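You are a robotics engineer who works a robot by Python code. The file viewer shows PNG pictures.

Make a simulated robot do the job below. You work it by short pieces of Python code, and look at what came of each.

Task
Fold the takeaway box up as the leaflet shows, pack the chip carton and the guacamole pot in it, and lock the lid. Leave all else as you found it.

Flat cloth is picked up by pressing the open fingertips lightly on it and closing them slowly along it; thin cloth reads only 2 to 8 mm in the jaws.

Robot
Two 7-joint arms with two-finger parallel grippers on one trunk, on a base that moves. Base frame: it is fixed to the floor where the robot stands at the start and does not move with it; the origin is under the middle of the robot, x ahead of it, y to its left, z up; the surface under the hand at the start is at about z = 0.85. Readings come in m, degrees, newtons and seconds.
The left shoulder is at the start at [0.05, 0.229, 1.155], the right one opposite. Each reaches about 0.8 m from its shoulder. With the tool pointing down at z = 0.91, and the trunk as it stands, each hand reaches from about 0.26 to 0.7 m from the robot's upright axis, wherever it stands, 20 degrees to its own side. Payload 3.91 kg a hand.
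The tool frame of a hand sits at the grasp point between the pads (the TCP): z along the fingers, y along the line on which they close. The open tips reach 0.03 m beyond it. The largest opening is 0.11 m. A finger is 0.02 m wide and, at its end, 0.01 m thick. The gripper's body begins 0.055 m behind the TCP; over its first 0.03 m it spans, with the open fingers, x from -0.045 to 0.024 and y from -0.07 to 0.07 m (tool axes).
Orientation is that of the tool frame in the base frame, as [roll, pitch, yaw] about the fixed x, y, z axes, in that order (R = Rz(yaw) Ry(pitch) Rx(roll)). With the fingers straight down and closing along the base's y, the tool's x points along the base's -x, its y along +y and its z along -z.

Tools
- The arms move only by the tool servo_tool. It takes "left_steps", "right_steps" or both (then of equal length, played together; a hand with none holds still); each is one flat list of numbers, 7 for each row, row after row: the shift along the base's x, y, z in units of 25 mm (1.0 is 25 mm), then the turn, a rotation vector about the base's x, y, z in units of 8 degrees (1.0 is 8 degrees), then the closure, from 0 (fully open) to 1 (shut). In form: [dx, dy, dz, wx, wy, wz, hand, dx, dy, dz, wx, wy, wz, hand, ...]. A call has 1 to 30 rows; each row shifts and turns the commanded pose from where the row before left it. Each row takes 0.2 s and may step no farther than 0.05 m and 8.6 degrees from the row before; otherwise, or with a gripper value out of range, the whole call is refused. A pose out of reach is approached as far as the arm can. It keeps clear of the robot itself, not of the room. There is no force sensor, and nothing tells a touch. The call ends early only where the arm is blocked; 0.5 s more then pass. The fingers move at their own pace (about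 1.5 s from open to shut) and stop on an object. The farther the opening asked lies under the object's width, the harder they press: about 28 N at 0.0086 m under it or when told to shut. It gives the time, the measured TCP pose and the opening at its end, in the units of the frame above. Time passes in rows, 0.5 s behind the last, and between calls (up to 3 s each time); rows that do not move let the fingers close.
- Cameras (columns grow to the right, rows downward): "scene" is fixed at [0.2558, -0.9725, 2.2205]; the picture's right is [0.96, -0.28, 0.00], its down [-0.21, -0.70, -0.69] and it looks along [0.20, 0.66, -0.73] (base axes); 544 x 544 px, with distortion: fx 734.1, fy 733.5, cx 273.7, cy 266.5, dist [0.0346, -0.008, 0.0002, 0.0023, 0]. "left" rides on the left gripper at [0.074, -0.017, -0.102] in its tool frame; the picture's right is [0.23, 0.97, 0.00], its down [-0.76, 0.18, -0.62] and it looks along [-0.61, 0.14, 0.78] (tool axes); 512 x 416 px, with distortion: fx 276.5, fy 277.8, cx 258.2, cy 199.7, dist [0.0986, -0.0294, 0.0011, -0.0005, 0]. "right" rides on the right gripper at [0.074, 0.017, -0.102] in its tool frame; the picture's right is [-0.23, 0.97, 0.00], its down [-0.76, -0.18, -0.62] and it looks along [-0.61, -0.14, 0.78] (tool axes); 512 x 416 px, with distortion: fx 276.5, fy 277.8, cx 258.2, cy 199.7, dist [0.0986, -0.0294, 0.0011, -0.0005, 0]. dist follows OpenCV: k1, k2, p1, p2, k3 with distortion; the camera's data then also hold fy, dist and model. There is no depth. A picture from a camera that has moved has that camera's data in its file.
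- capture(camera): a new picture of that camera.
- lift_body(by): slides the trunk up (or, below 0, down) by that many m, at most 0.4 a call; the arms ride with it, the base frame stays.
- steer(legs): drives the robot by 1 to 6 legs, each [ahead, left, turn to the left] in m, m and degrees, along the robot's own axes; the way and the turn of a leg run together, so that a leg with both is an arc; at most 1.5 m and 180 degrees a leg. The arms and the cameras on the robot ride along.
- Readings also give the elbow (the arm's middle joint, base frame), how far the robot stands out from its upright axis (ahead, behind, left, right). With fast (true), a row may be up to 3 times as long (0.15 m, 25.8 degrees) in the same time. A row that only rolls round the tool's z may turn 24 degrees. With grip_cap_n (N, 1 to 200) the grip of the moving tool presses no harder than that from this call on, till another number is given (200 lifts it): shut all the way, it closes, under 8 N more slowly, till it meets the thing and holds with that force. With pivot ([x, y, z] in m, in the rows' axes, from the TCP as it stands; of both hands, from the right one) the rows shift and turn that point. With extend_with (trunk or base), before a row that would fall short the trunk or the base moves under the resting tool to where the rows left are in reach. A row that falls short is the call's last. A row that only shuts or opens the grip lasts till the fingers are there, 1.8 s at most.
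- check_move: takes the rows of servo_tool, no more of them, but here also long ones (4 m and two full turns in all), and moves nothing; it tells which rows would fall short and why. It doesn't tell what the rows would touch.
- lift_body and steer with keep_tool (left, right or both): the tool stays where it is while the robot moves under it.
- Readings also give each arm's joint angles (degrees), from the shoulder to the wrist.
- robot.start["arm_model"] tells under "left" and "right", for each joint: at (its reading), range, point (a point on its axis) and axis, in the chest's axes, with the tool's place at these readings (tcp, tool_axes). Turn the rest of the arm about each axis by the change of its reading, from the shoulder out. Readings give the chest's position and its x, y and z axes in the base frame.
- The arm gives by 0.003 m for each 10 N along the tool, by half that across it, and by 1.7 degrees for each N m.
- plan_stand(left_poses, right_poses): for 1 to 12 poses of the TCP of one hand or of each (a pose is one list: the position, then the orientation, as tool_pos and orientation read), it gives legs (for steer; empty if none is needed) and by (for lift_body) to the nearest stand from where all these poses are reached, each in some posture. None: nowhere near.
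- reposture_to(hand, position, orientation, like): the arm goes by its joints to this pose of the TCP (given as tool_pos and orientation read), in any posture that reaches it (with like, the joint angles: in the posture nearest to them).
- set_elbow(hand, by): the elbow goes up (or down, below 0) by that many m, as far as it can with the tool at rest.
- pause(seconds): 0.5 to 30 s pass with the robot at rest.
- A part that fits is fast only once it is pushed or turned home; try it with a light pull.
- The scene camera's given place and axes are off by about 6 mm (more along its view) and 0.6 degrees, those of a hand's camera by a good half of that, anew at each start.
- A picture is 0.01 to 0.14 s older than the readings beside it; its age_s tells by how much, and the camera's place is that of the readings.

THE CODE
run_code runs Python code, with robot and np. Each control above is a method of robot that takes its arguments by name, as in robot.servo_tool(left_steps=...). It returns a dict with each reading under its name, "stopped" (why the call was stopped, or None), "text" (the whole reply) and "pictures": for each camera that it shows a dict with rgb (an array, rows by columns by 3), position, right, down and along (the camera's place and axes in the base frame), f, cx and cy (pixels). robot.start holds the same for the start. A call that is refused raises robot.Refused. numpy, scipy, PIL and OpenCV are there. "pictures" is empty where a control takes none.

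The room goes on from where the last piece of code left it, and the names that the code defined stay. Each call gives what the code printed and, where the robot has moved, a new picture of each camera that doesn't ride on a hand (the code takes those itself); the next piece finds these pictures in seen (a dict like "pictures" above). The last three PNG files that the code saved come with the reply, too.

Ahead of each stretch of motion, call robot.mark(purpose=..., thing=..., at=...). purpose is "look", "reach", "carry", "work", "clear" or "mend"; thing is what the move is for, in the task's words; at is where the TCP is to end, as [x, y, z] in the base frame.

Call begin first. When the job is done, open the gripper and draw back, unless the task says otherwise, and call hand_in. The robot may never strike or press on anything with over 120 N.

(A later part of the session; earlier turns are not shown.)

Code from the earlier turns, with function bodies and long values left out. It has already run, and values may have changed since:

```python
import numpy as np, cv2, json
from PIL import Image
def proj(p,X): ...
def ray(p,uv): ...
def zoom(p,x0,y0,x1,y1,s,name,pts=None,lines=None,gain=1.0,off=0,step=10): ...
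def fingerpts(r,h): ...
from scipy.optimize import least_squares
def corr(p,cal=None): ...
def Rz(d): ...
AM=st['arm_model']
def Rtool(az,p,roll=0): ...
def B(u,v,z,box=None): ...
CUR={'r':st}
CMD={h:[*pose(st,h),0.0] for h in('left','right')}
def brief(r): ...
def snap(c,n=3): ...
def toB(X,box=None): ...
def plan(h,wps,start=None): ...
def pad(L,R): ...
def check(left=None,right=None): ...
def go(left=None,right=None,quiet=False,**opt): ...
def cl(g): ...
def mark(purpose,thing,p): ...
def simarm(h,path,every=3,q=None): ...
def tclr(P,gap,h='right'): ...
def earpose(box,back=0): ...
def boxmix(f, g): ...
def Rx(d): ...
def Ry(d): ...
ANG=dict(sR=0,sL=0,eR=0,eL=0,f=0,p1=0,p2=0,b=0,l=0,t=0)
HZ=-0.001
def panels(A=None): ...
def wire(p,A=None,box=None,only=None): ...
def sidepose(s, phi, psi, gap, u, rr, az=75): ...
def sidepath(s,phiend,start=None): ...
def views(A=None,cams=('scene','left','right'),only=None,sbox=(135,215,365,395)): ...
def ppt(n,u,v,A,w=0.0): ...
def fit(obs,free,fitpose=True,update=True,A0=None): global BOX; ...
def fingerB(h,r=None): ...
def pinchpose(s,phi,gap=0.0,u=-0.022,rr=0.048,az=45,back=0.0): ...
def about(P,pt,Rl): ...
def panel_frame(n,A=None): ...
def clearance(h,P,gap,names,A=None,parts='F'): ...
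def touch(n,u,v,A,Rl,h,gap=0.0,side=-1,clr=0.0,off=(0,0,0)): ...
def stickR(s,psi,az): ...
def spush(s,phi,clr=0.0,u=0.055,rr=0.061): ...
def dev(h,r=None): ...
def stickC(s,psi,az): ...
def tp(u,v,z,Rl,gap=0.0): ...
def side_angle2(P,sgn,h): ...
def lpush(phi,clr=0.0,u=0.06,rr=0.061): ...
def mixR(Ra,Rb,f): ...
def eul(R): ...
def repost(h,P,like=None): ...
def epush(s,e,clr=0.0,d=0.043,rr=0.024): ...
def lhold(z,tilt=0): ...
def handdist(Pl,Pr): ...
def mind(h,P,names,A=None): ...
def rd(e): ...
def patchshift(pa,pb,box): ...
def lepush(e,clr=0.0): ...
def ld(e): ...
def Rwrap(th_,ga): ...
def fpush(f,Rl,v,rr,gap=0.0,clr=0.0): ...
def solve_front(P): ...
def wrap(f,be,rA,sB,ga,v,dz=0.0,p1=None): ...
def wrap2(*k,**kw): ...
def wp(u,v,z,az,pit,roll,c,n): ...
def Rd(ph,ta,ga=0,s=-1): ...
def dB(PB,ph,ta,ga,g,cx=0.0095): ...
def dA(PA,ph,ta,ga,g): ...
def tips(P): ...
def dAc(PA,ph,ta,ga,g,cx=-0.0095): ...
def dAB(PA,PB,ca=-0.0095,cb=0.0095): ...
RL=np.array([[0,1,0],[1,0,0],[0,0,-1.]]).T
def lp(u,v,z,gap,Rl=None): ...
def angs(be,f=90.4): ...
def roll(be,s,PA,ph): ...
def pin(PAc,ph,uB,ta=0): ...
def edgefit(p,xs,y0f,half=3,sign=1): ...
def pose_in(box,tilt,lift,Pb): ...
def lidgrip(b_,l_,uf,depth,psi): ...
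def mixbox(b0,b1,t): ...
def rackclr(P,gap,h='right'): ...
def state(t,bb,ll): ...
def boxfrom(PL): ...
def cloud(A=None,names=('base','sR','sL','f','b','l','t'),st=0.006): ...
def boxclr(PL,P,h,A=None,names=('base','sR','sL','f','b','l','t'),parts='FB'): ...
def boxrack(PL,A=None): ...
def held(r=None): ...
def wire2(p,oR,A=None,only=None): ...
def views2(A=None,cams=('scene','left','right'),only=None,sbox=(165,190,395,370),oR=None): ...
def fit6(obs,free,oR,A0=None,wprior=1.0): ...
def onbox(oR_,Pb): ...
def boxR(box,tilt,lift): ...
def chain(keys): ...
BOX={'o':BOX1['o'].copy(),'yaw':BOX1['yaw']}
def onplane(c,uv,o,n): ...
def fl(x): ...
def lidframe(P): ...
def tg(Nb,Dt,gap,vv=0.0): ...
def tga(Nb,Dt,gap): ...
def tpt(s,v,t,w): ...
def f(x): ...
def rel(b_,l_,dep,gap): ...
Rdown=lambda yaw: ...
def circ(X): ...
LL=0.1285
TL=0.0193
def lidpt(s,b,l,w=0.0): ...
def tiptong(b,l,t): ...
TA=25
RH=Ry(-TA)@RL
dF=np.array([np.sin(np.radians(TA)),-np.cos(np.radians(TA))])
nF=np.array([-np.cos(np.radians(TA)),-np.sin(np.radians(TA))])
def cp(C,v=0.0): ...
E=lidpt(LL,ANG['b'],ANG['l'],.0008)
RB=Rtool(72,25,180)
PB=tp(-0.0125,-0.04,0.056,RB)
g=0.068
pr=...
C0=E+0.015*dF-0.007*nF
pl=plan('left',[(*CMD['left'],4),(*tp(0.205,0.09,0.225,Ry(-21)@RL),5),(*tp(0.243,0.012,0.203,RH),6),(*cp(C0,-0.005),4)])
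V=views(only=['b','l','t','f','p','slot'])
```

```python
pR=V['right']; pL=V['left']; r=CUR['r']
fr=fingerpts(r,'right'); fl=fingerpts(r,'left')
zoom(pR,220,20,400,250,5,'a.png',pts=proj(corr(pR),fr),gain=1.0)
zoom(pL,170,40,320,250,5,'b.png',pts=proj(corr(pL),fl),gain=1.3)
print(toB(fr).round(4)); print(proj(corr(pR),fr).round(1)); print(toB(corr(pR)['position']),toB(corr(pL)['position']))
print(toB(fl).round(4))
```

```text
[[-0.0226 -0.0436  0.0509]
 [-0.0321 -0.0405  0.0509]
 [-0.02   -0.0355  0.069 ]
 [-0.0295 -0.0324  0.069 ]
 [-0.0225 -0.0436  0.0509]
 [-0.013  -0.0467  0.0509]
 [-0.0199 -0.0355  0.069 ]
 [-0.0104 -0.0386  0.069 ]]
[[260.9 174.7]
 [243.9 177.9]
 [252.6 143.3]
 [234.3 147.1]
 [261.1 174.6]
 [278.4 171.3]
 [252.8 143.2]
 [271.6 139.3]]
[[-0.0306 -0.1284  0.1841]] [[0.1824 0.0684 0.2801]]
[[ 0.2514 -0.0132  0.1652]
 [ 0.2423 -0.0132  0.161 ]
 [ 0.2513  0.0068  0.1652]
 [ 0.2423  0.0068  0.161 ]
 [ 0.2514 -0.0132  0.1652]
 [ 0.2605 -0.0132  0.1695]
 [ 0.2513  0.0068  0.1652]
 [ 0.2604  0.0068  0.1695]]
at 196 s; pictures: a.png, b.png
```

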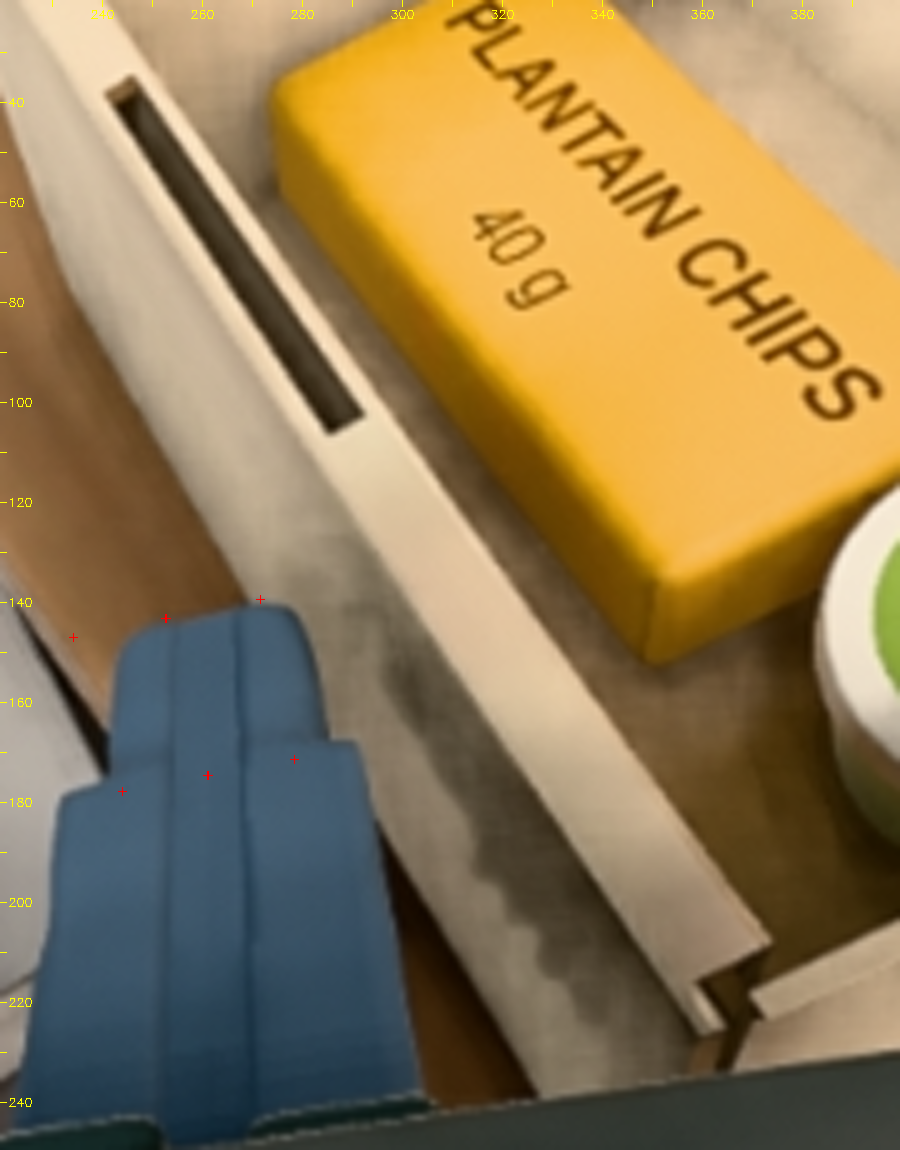

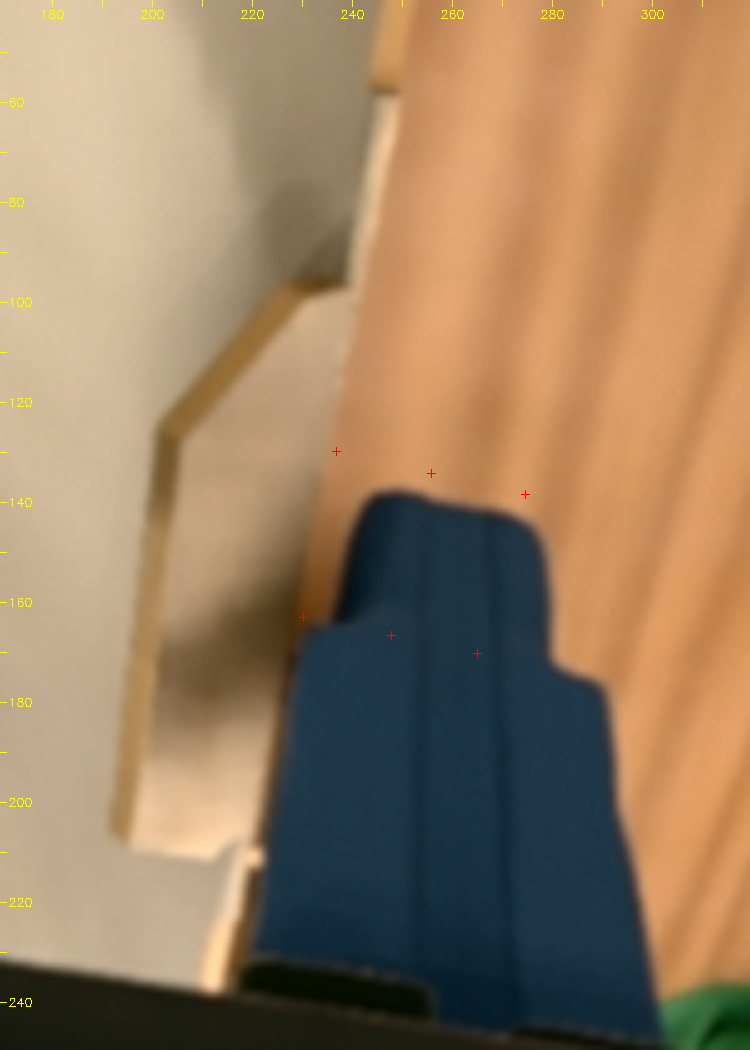

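```python
from scipy.optimize import brentq
b0,l0=37.5,36.5
def eq(a,s=0.114):
    f=lambda l:(a-l-b0)*s-(l-l0)*(s+0.081*np.cos(np.radians(l)))
    l=brentq(f,0,140); b=min(a-l,90); return b,a-b
S0=0.1135
def Cof(a):
    b,l=eq(a)
    if a<115: return lidpt(LL,b,l,.001)+(LL-S0)*dF
    return lidpt(S0,b,l,.0003)
for a in[75,85,100,115,130,145,155,160,165,168,171,175,180]:
    b,l=eq(a); print(a,round(b,1),round(l,1),Cof(a).round(4),tiptong(b,l,75.5).round(4))
VL=-0.005
pl=plan('left',[(*cp(Cof(a),VL),n) for a,n in[(75,2),(85,2),(100,3),(115,3),(130,3),(145,3),(157,3),(164,3)]])
pr=plan('right',[(*tp(-0.0152,-0.042,0.060,RB),3)])
P_,Q_=pad(pl,pr)
print([round(handdist(a,b_),3) for a,b_ in zip(P_,Q_)])
simarm('left',pl); check(pl,pr)
```

```text
75 38.1 36.9 [0.2363 0.1593] [0.2122 0.1826]
85 44.2 40.8 [0.2086 0.1698] [0.1831 0.1899]
100 53.0 47.0 [0.1657 0.1768] [0.1392 0.1918]
115 61.6 53.4 [0.1229 0.1732] [0.0973 0.1832]
130 69.7 60.3 [0.0874 0.1621] [0.0601 0.1651]
145 77.2 67.8 [0.0571 0.1433] [0.03   0.1392]
155 81.8 73.2 [0.0409 0.1274] [0.0149 0.1186]
160 83.9 76.1 [0.0341 0.1186] [0.009  0.1076]
165 85.9 79.1 [0.0283 0.1095] [0.0042 0.0962]
168 87.0 81.0 [0.0253 0.1038] [0.002  0.0893]
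171 88.0 83.0 [0.0227 0.098 ] [0.0002 0.0824]
175 89.3 85.7 [0.0199 0.0902] [-0.0015  0.073 ]
180 90 90 [0.0185 0.0803] [-0.0013  0.0613]
[np.float64(0.163), np.float64(0.158), np.float64(0.149), np.float64(0.138), np.float64(0.129), np.float64(0.119), np.float64(0.109), np.float64(0.099), np.float64(0.09), np.float64(0.083), np.float64(0.078), np.float64(0.074), np.float64(0.069), np.float64(0.065), np.float64(0.061), np.float64(0.059), np.float64(0.059), np.float64(0.059), np.float64(0.058), np.float64(0.059), np.float64(0.059), np.float64(0.059)]
2 [ 97.   6. -90.  47.  84. -73. -63.] err 0.000 0.0 elb [0.386 0.215 1.192] wr [0.645 0.065 1.22 ]
5 [ 99.  16. -91.  66.  82. -75. -53.] err 0.000 0.0 elb [0.372 0.264 1.203] wr [0.601 0.071 1.232]
8 [100.  23. -91.  81.  81. -76. -45.] err 0.000 0.0 elb [0.356 0.299 1.206] wr [0.557 0.077 1.231]
11 [100.  28. -92.  92.  80. -77. -39.] err 0.000 0.0 elb [0.343 0.324 1.205] wr [0.52  0.082 1.223]
14 [ 99.  32. -93. 102.  78. -76. -33.] err 0.000 0.0 elb [0.331 0.343 1.199] wr [0.488 0.087 1.206]
17 [ 98.  35. -94. 108.  75. -76. -29.] err 0.000 0.0 elb [0.323 0.355 1.191] wr [0.465 0.09  1.186]
20 [ 97.  36. -95. 111.  72. -75. -27.] err 0.000 0.0 elb [0.32  0.361 1.184] wr [0.453 0.092 1.17 ]
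21 [ 96.  36. -95. 111.  72. -75. -27.] err 0.000 0.0 elb [0.319 0.361 1.183] wr [0.451 0.092 1.167]
left (22, np.float64(0.0172), np.float64(0.0))
right (22, np.float64(0.002), np.float64(0.0))
every row is in reach
at 196 s; pictures: scene
```

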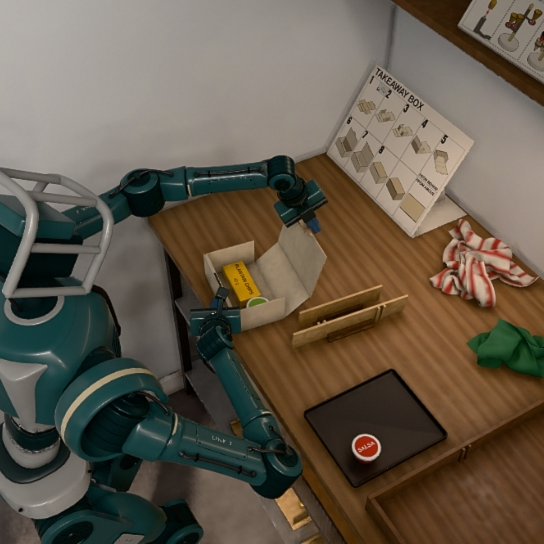

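```python
mark('work','lid of the takeaway box: fold it over',pl[-1][0])
r=go(pl[:13],pr)
b,l=eq(130)
V=views({'b':b,'l':l},only=['b','l','t','f','p','slot'])
```

```text
left [0.5575 0.204  1.0457] dev mm [ 0.8  0.5 -0.1] deg [ 0.  -0.2  0.2] gap 0.0 q [100.8, 29.5, -93.1, 95.5, 79.6, -75.7, -36.7] elbowT [0.339 0.33  1.209]
right [0.4551 0.1326 0.9255] dev mm [-0.7  1.1  0.3] deg [-0.2  0.1  0.1] gap 0.0001 q [51.1, 35.1, -78.4, 119.2, -158.3, 36.8, 39.4] elbowT [ 0.364 -0.428  0.992]
t 199.0 chest [0.074, -0.0546, 1.1554] [0.0729, -0.0579, 20.0]
at 199 s; pictures: scene, v_s.png, v_l.png, v_r.png
```

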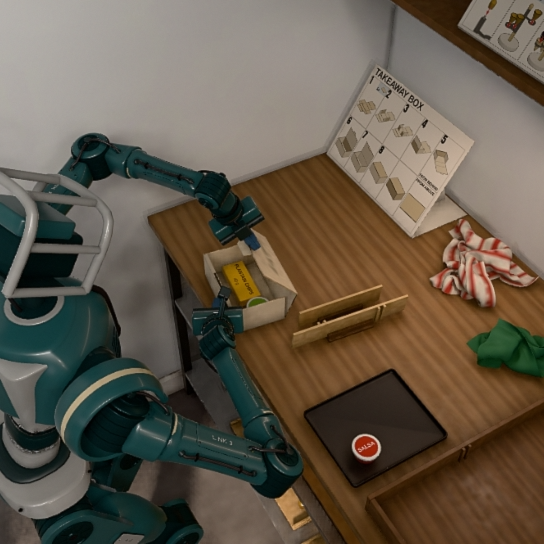

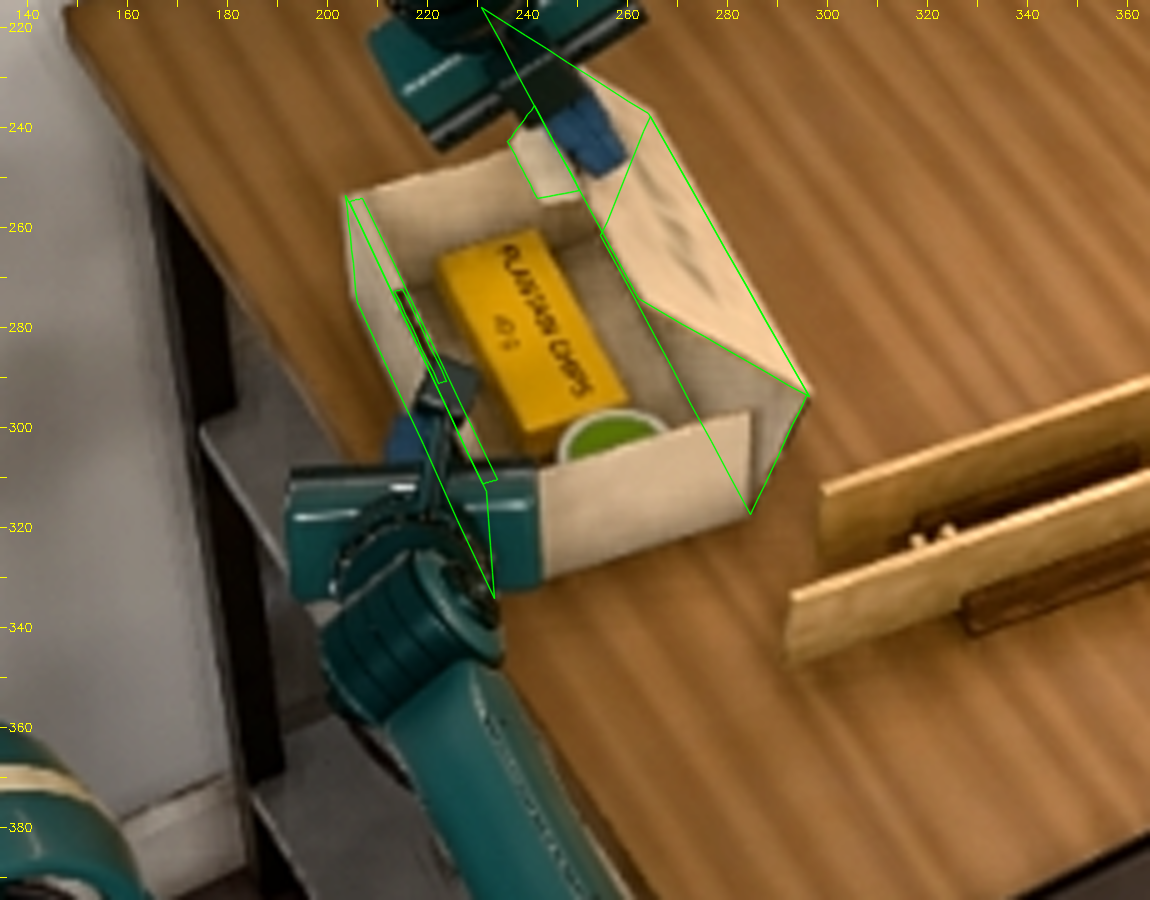

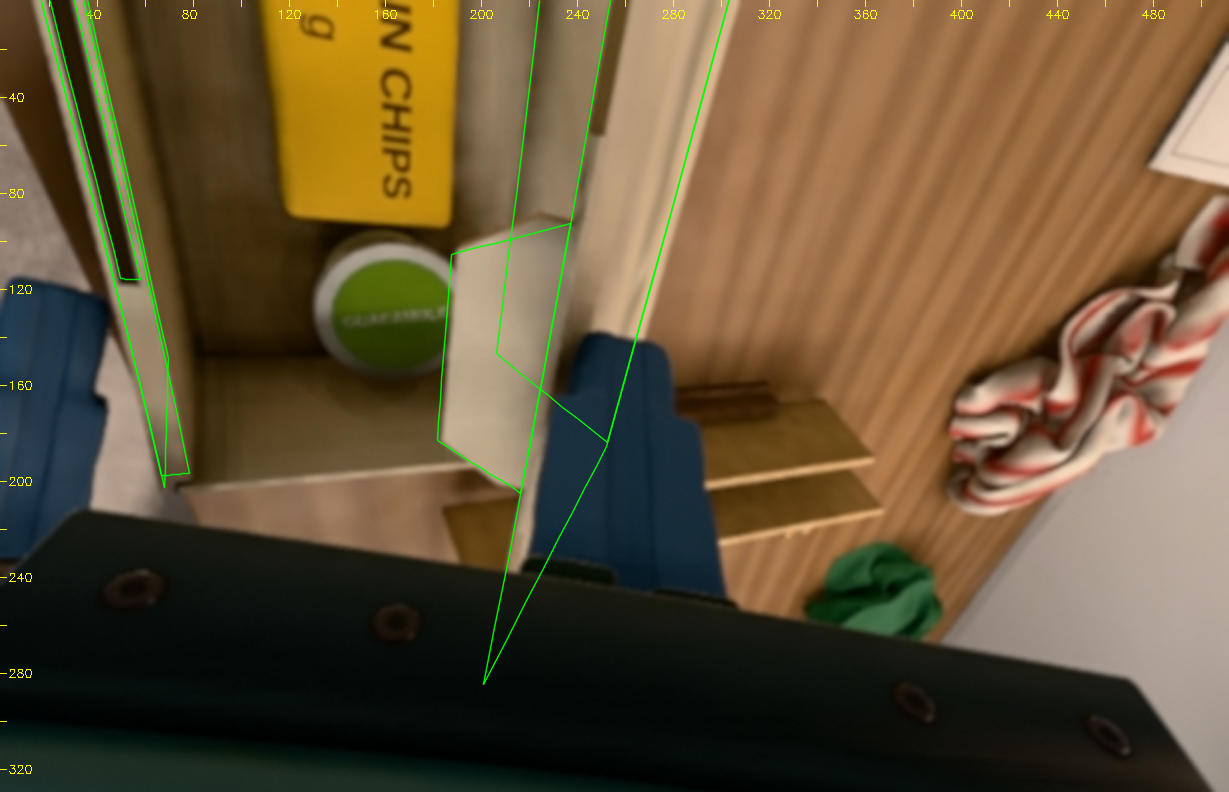

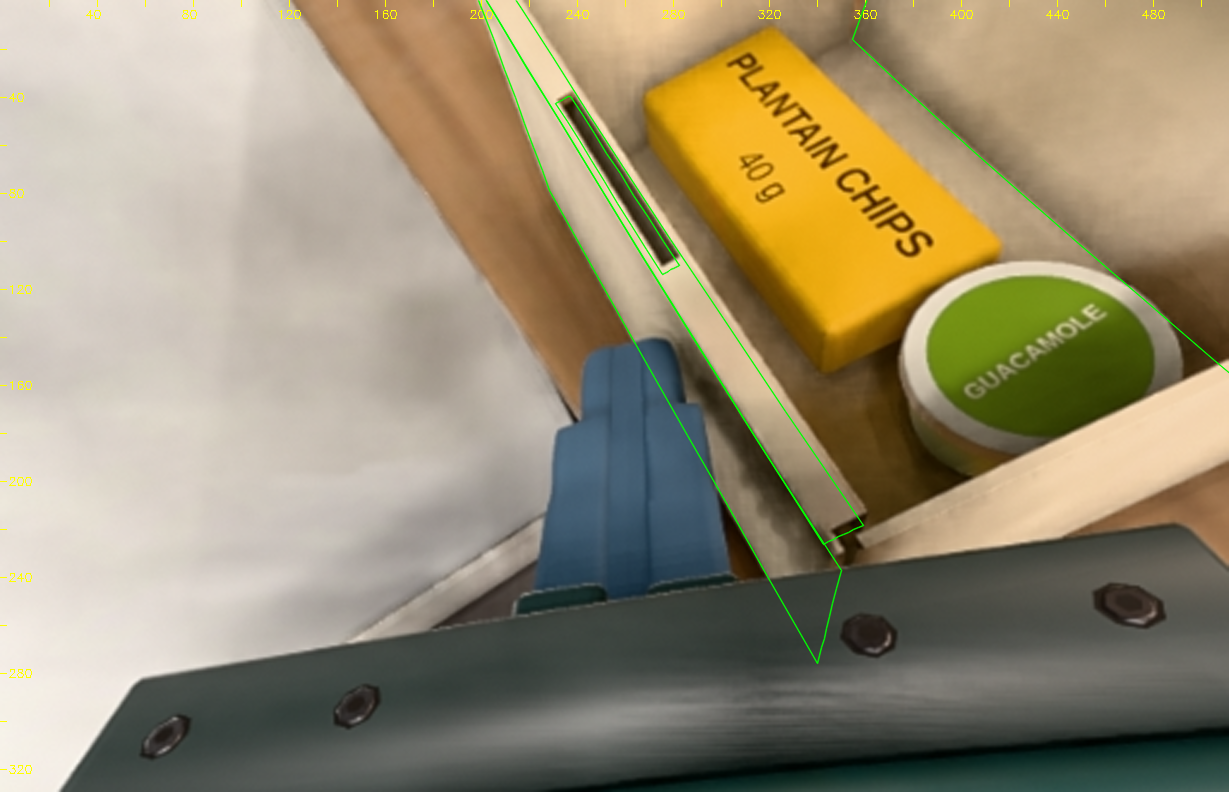

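```python
r=go(pl[13:])
b,l=eq(164)
V=views({'b':b,'l':l},only=['b','l','t','f','p','slot'])
```

```text
left [0.4992 0.2002 0.995 ] dev mm [ 0.3  1.8 -0. ] deg [ 0.  -0.1  0.2] gap 0.0 q [97.9, 36.2, -97.1, 111.1, 72.7, -73.3, -26.4] elbowT [0.317 0.362 1.185]
right [0.4551 0.1326 0.9255] dev mm [-0.7  1.1  0.3] deg [-0.2  0.1  0.1] gap 0.0001 q [51.2, 35.1, -78.4, 119.3, -158.2, 36.9, 39.4] elbowT [ 0.364 -0.428  0.992]
t 201.1 chest [0.0722, -0.0547, 1.1552] [0.0729, -0.0579, 20.0]
at 201 s; pictures: scene, v_s.png, v_l.png, v_r.png
```

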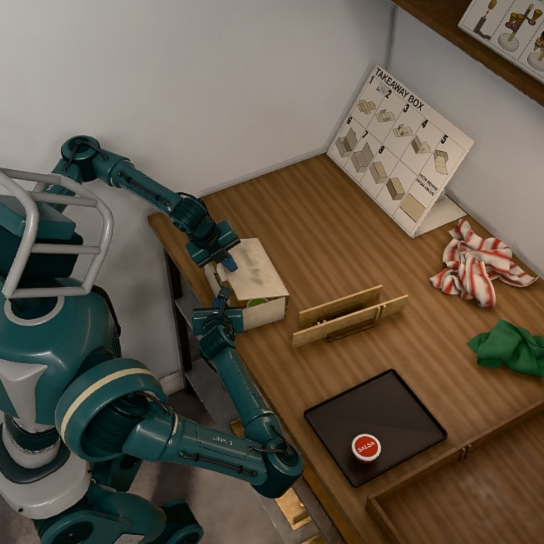

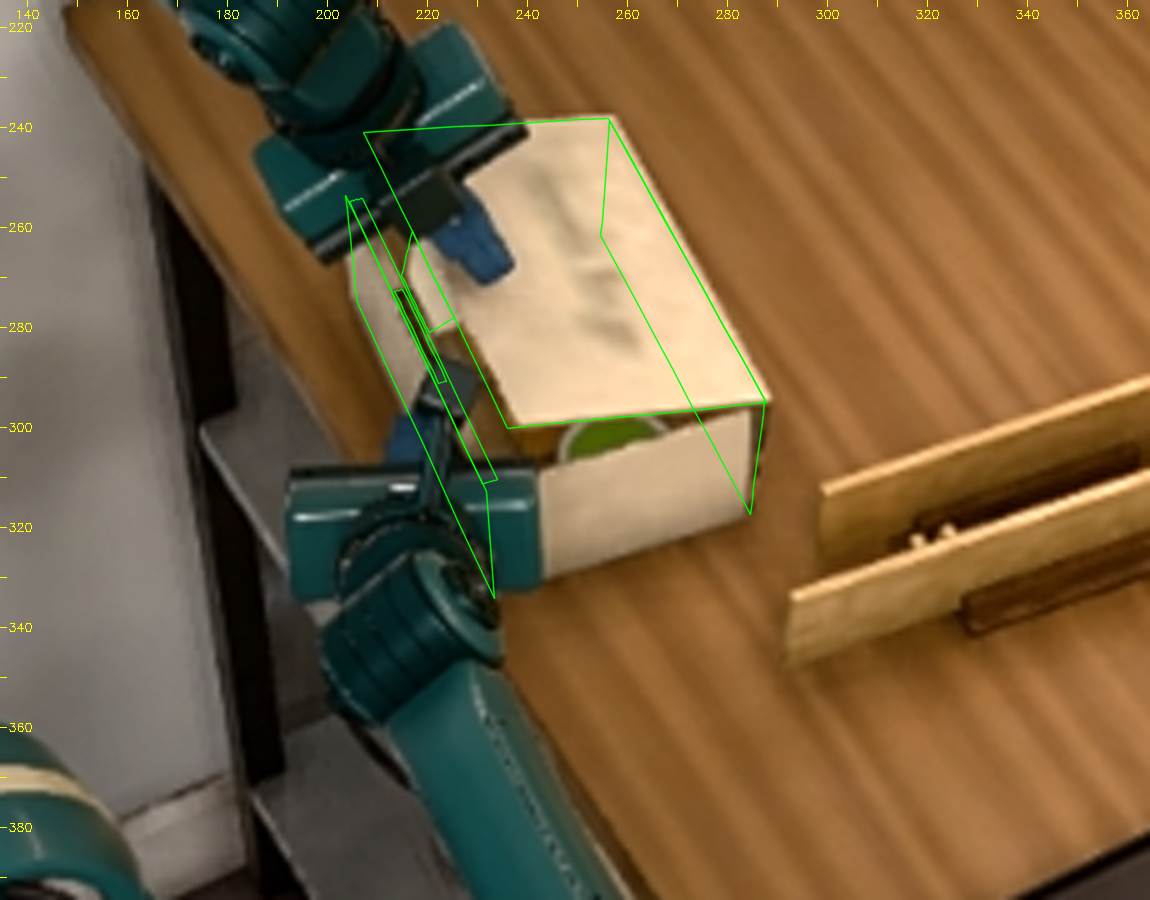

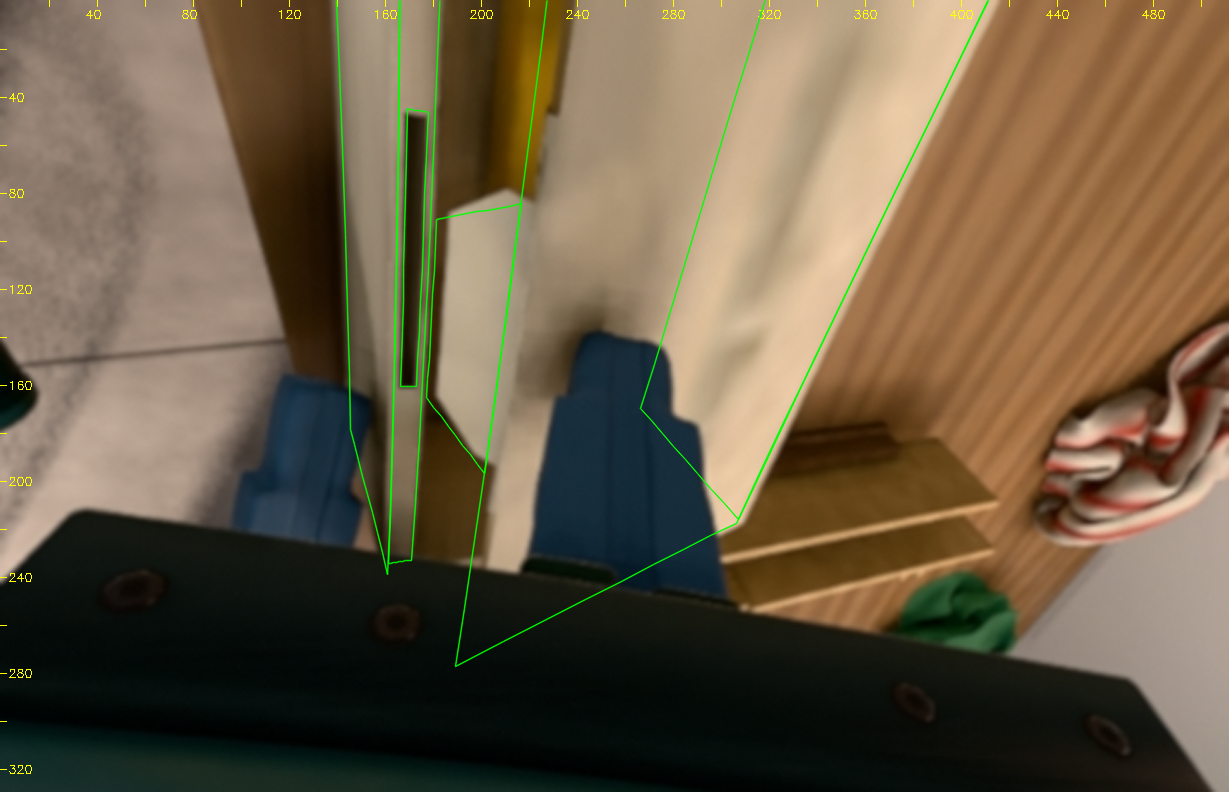

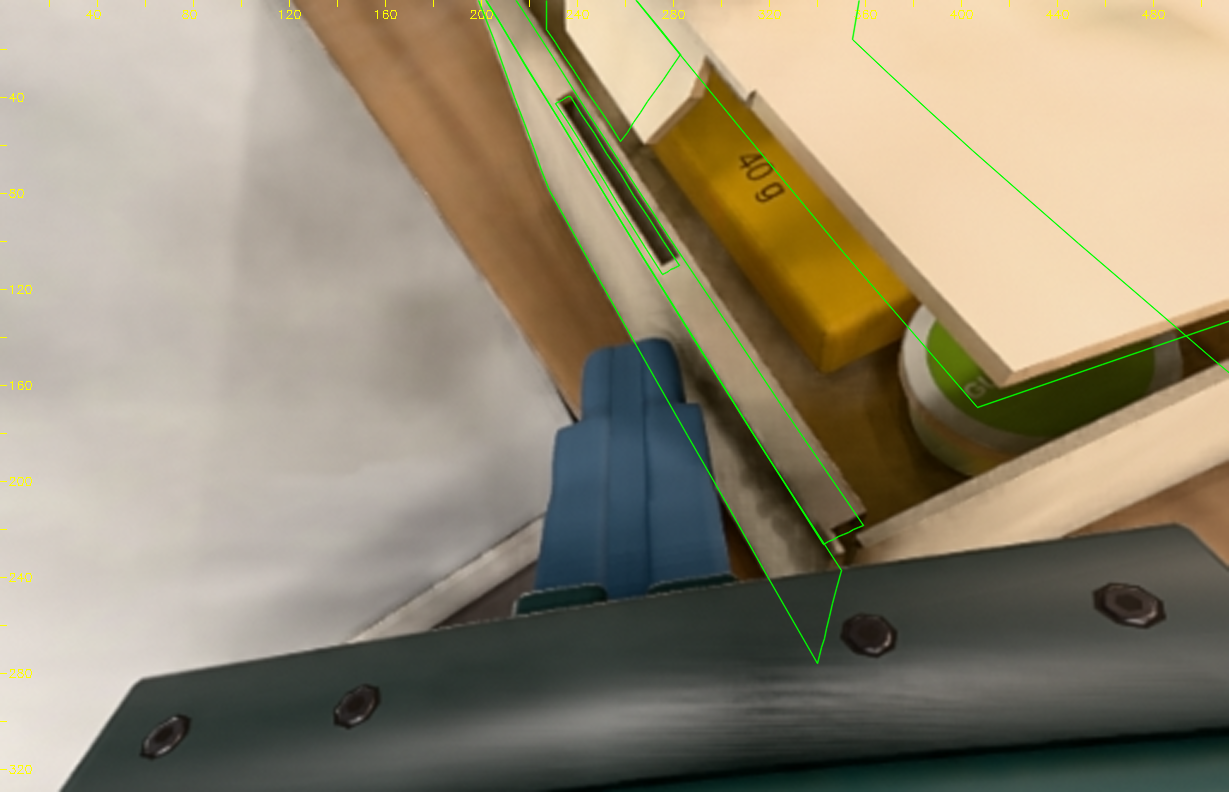

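```python
pR=snap('right',5); pL=snap('left',5)
zoom(pR,215,0,325,120,9,'a.png',gain=1.0)
zoom(pL,150,30,260,220,6,'b.png',gain=1.3)
```

```text
at 201 s; pictures: a.png, b.png
```

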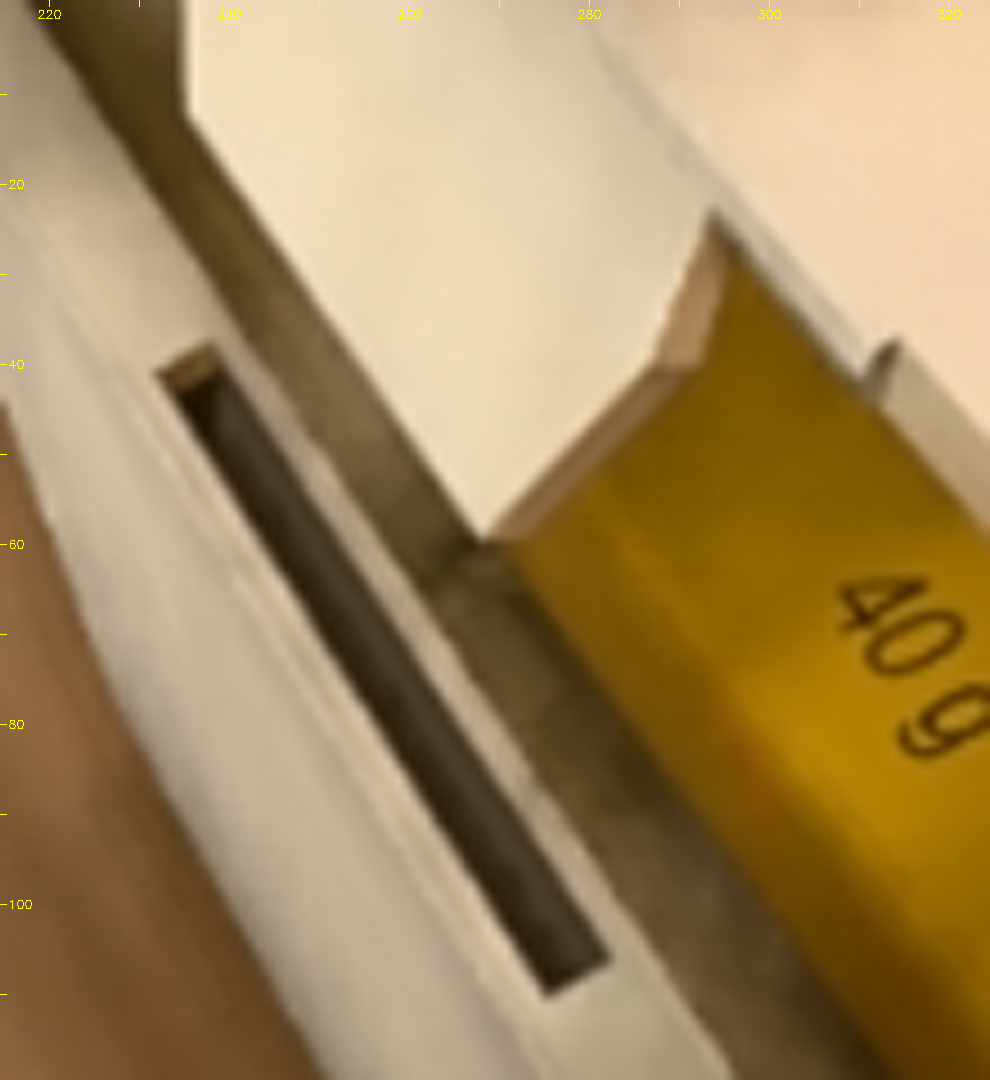

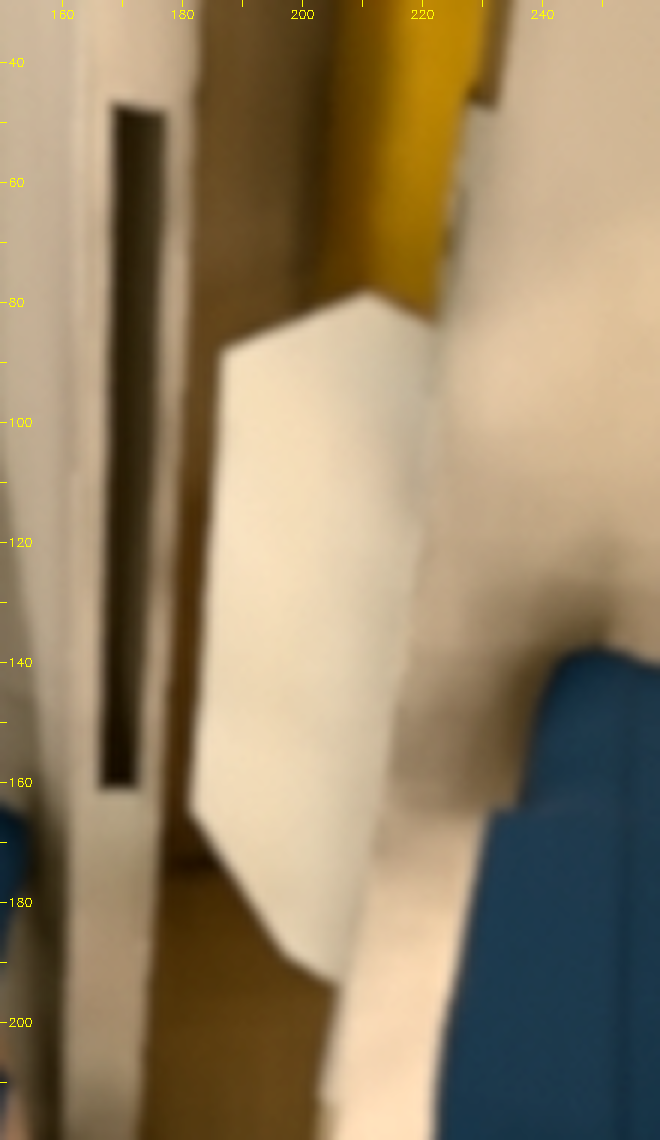

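```python
def tri(obs):
    A_=np.zeros((3,3)); b_=np.zeros(3)
    for c,uv in obs:
        d=ray(c,[uv])[0]; d=d/np.linalg.norm(d); M=np.eye(3)-np.outer(d,d); A_+=M; b_+=M@c['position']
    X=np.linalg.solve(A_,b_); return toB(X)[0].round(4),[np.round(proj(c,X)[0]-uv,1).tolist() for c,uv in obs]
SL=np.array([(0.0015,.031,.078),(0.0049,.031,.078),(0.0015,-.031,.078),(0.0049,-.031,.078)])
def anchor(p,uvs,pts=SL):
    c=corr(p); W=np.array([B(*x) for x in pts])
    f=lambda x:np.r_[(proj({**c,'position':c['position']+x},W)-np.array(uvs)).ravel(),x*200]
    s=least_squares(f,np.zeros(3),x_scale=.001); print('shift',(Rz(BOX['yaw']).T@s.x*1000).round(1),'res',s.fun[:-3].round(1)); return {**c,'position':c['position']+s.x}
sR_=[(231.9,40.8),(238.2,37.4),(275.3,110.4),(282.6,106.2)]; sL_=[(168.25,46.6),(177.25,48.1),(166.1,161.1),(172.6,161.2)]
for a,b_ in zip(sR_,sL_): print('raw',tri([(corr(pR),a),(corr(pL),b_)]))
cR=anchor(pR,sR_); cL=anchor(pL,sL_)
print('tip+',tri([(cR,(235.4,12.7)),(cL,(186.4,88.1))]))
print('tip-',tri([(cR,(268.2,59.7)),(cL,(181.25,164.25))]))
print('sh-',tri([(cR,(287.3,40.1)),(cL,(197.1,188.4))]))
print('root-',tri([(cR,(293.7,23.1)),(cL,(206.25,194.1))]))
n=Rz(BOX['yaw'])[:,1]
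print(toB(onplane(cR,[(268.2,59.7),(272.3,59.9)],B(0,-.0214,0),n)).round(4),toB(onplane(cR,[(287.3,40.1),(292.1,40.3),(293.7,23.1)],B(0,-.030,0),n)).round(4))
print(toB(onplane(cL,[(186.4,88.1)],B(0,.0214,0),n)).round(4),toB(onplane(cL,[(181.25,164.25)],B(0,-.0214,0),n)).round(4))
print(tiptong(*eq(164),75.5),Cof(164),fingerB('left').round(4),toB(cR['position']),toB(cL['position']))
```

```text
raw (array([0.0011, 0.0314, 0.078 ]), [[-0.9, 0.7], [1.4, 0.4]])
raw (array([0.0053, 0.0314, 0.0781]), [[-0.9, 0.8], [1.5, 0.4]])
raw (array([ 0.0011, -0.0314,  0.0785]), [[-0.8, 0.5], [0.8, 0.1]])
raw (array([ 0.005 , -0.0315,  0.0788]), [[-1.0, 0.7], [1.0, 0.1]])
shift [-0.4  0.5 -0.8] res [ 0.4 -0.3 -0.7  0.4  0.7 -0.6 -0.4  0.5]
shift [ 1.2 -1.1 -2.7] res [ 0.8  0.1 -0.6 -0.1  0.2  0.1 -0.4 -0.2]
tip+ (array([0.0052, 0.0203, 0.097 ]), [[-0.1, 0.1], [0.1, 0.0]])
tip- (array([ 0.0054, -0.0207,  0.097 ]), [[-0.3, 0.2], [0.3, 0.0]])
sh- (array([ 0.0119, -0.0295,  0.108 ]), [[-0.3, 0.3], [0.3, 0.1]])
root- (array([ 0.0153, -0.0296,  0.1132]), [[0.1, -0.1], [-0.1, -0.0]])
[[ 0.0053 -0.0214  0.0976]
 [ 0.0071 -0.0214  0.0966]] [[ 0.0118 -0.03    0.1084]
 [ 0.0138 -0.03    0.1074]
 [ 0.0151 -0.03    0.1135]]
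[[0.0043 0.0214 0.1   ]] [[ 0.0055 -0.0214  0.0958]]
[0.0051 0.0985] [0.0294 0.1113] [[ 0.0385 -0.0132  0.1153]
 [ 0.0294 -0.0132  0.1111]
 [ 0.0384  0.0068  0.1153]
 [ 0.0294  0.0068  0.1111]
 [ 0.0385 -0.0132  0.1153]
 [ 0.0475 -0.0131  0.1196]
 [ 0.0384  0.0068  0.1153]
 [ 0.0475  0.0069  0.1196]] [[-0.0261 -0.1278  0.1827]] [[-0.0306  0.0672  0.2252]]
at 201 s; pictures: none, as the robot has not moved
```

```python
def bl_for(tip,t=75.0):
    return least_squares(lambda x:(tiptong(x[0],x[1],t)-np.array(tip))*1000,[86,80]).x
x0=bl_for((0.0062,0.0965)); x1=bl_for((0.0032,0.0805)); print(x0,x1)
dC=lidpt(S0,*x1)-lidpt(S0,*x0); print(dC)
Cc=Cof(164)+dC
pl=plan('left',[(*cp(Cc,VL),4)])
mark('work','tongue of the lid: bring it to its slot',pl[-1][0])
r=go(pl)
def look2():
    global pR,pL
    pR=snap('right',5); pL=snap('left',5)
    zoom(pR,215,0,325,120,9,'a.png',gain=1.0)
    zoom(pL,150,30,260,220,6,'b.png',gain=1.3)
look2()
```

```text
[84.3828 80.4694] [85.76   85.9834]
[-0.0047 -0.0132]
left [0.4963 0.1978 0.9822] dev mm [ 2.  -0.2  0.4] deg [ 0.  -0.1  0.2] gap 0.0 q [96.4, 36.6, -97.9, 112.2, 70.6, -72.5, -25.2] elbowT [0.319 0.362 1.182]
right [0.4551 0.1325 0.9255] dev mm [-0.7  1.   0.3] deg [-0.2  0.1  0.1] gap 0.0001 q [51.2, 35.1, -78.4, 119.3, -158.2, 36.9, 39.4] elbowT [ 0.364 -0.428  0.992]
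t 202.4 chest [0.0722, -0.0547, 1.1552] [0.0729, -0.058, 20.0]
at 202 s; pictures: scene, a.png, b.png
```

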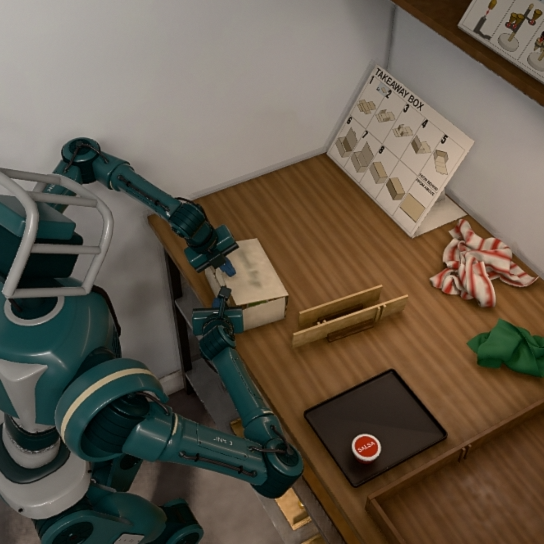

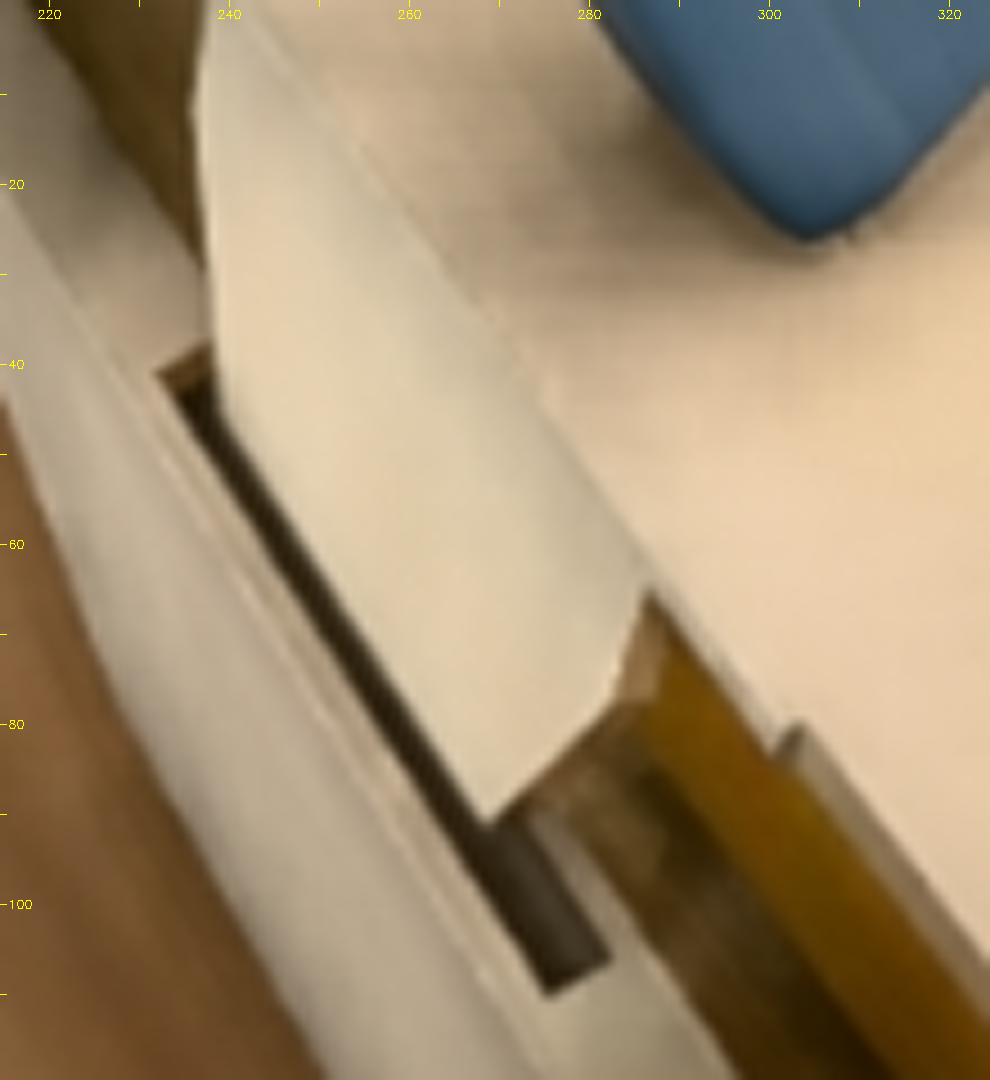

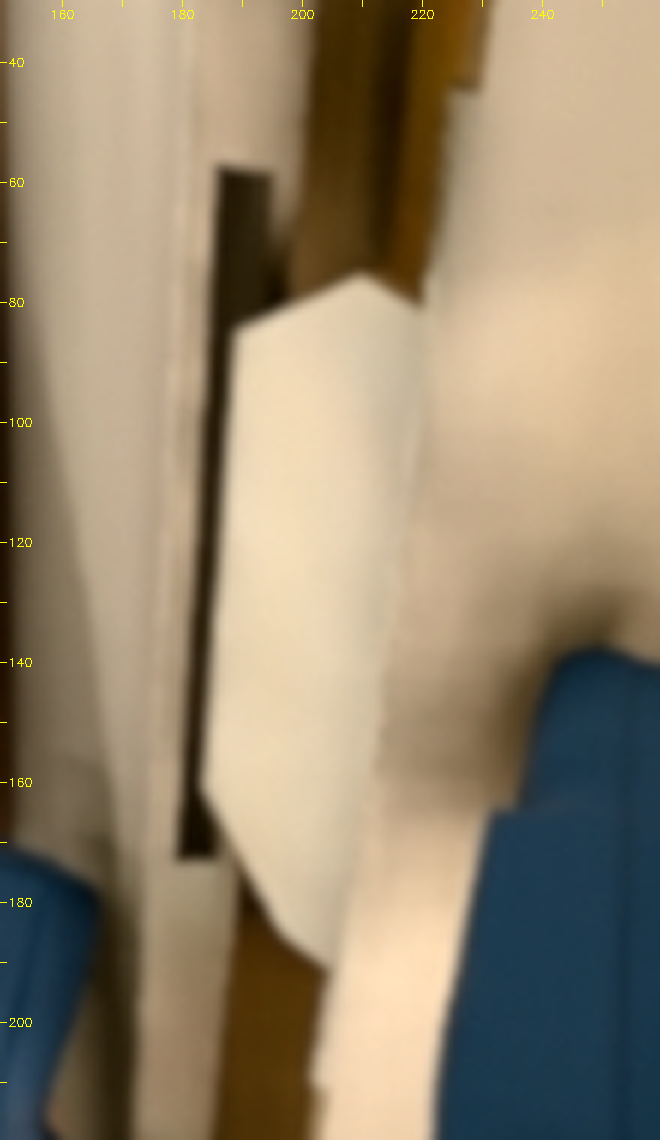

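```python
zr=lambda X,Y:(215+(X+.5)/9-.5,(Y+.5)/9-.5); zl=lambda X,Y:(150+(X+.5)/6-.5,30+(Y+.5)/6-.5)
SL=np.array([(0.0011,.0314,.078),(0.0051,.0314,.078),(0.0011,-.0314,.078),(0.0051,-.0314,.078)])
cR=anchor(pR,sR_,SL); cL=anchor(pL,[zl(217,163),zl(273,173),zl(177,859),zl(218,860)],SL)
print('tip+',tri([(cR,zr(220,410)),(cL,zl(235,330))]))
print('tip-',tri([(cR,zr(487,828)),(cL,zl(202,788))]))
print('sh-',tri([(cR,zr(612,703)),(cL,zl(278,937))]))
print('root-',tri([(cR,zr(648,592)),(cL,zl(328,972))]))
print(toB(onplane(cR,[zr(487,828),zr(522,822)],B(0,-.0207,0),n)).round(4))
```

```text
shift [-0.7 -0.9  0.4] res [-0.  -0.2 -0.3  0.2  0.2 -0.3  0.1  0.3]
shift [ 0.3  0.5 -0.8] res [ 0.3  0.1 -0.1 -0.1 -0.2  0.2 -0.1 -0.3]
tip+ (array([0.0023, 0.0207, 0.0809]), [[-0.1, 0.1], [0.2, 0.0]])
tip- (array([ 0.0024, -0.0212,  0.0809]), [[-0.2, 0.1], [0.2, 0.0]])
sh- (array([ 0.0074, -0.0301,  0.0928]), [[-0.6, 0.6], [0.6, 0.1]])
root- (array([ 0.0103, -0.0303,  0.0981]), [[0.0, -0.0], [-0.0, -0.0]])
[[ 0.0026 -0.0207  0.0804]
 [ 0.0046 -0.0207  0.0797]]
at 202 s; pictures: none, as the robot has not moved
```

```python
C1=Cc.copy()
pl=plan('left',[(*cp(C1+[-0.0014,-0.0035],VL),2),(*cp(C1+[-0.0042,-0.0085],VL),3)])
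mark('work','tongue of the lid: feed it into the slot',pl[-1][0])
r=go(pl); look2()
```

```text
left [0.491  0.1994 0.9763] dev mm [0.9 1.8 3. ] deg [ 0.1 -0.4  0.2] gap 0.0 q [95.8, 37.1, -98.2, 113.3, 69.2, -72.2, -24.2] elbowT [0.313 0.363 1.178]
right [0.455  0.1323 0.9255] dev mm [-0.8  0.8  0.3] deg [-0.2  0.  -0. ] gap 0.0001 q [51.2, 35.1, -78.4, 119.3, -158.3, 36.9, 39.4] elbowT [ 0.364 -0.428  0.992]
t 203.6 chest [0.072, -0.055, 1.1552] [0.0729, -0.058, 20.0]
at 204 s; pictures: scene, a.png, b.png
```

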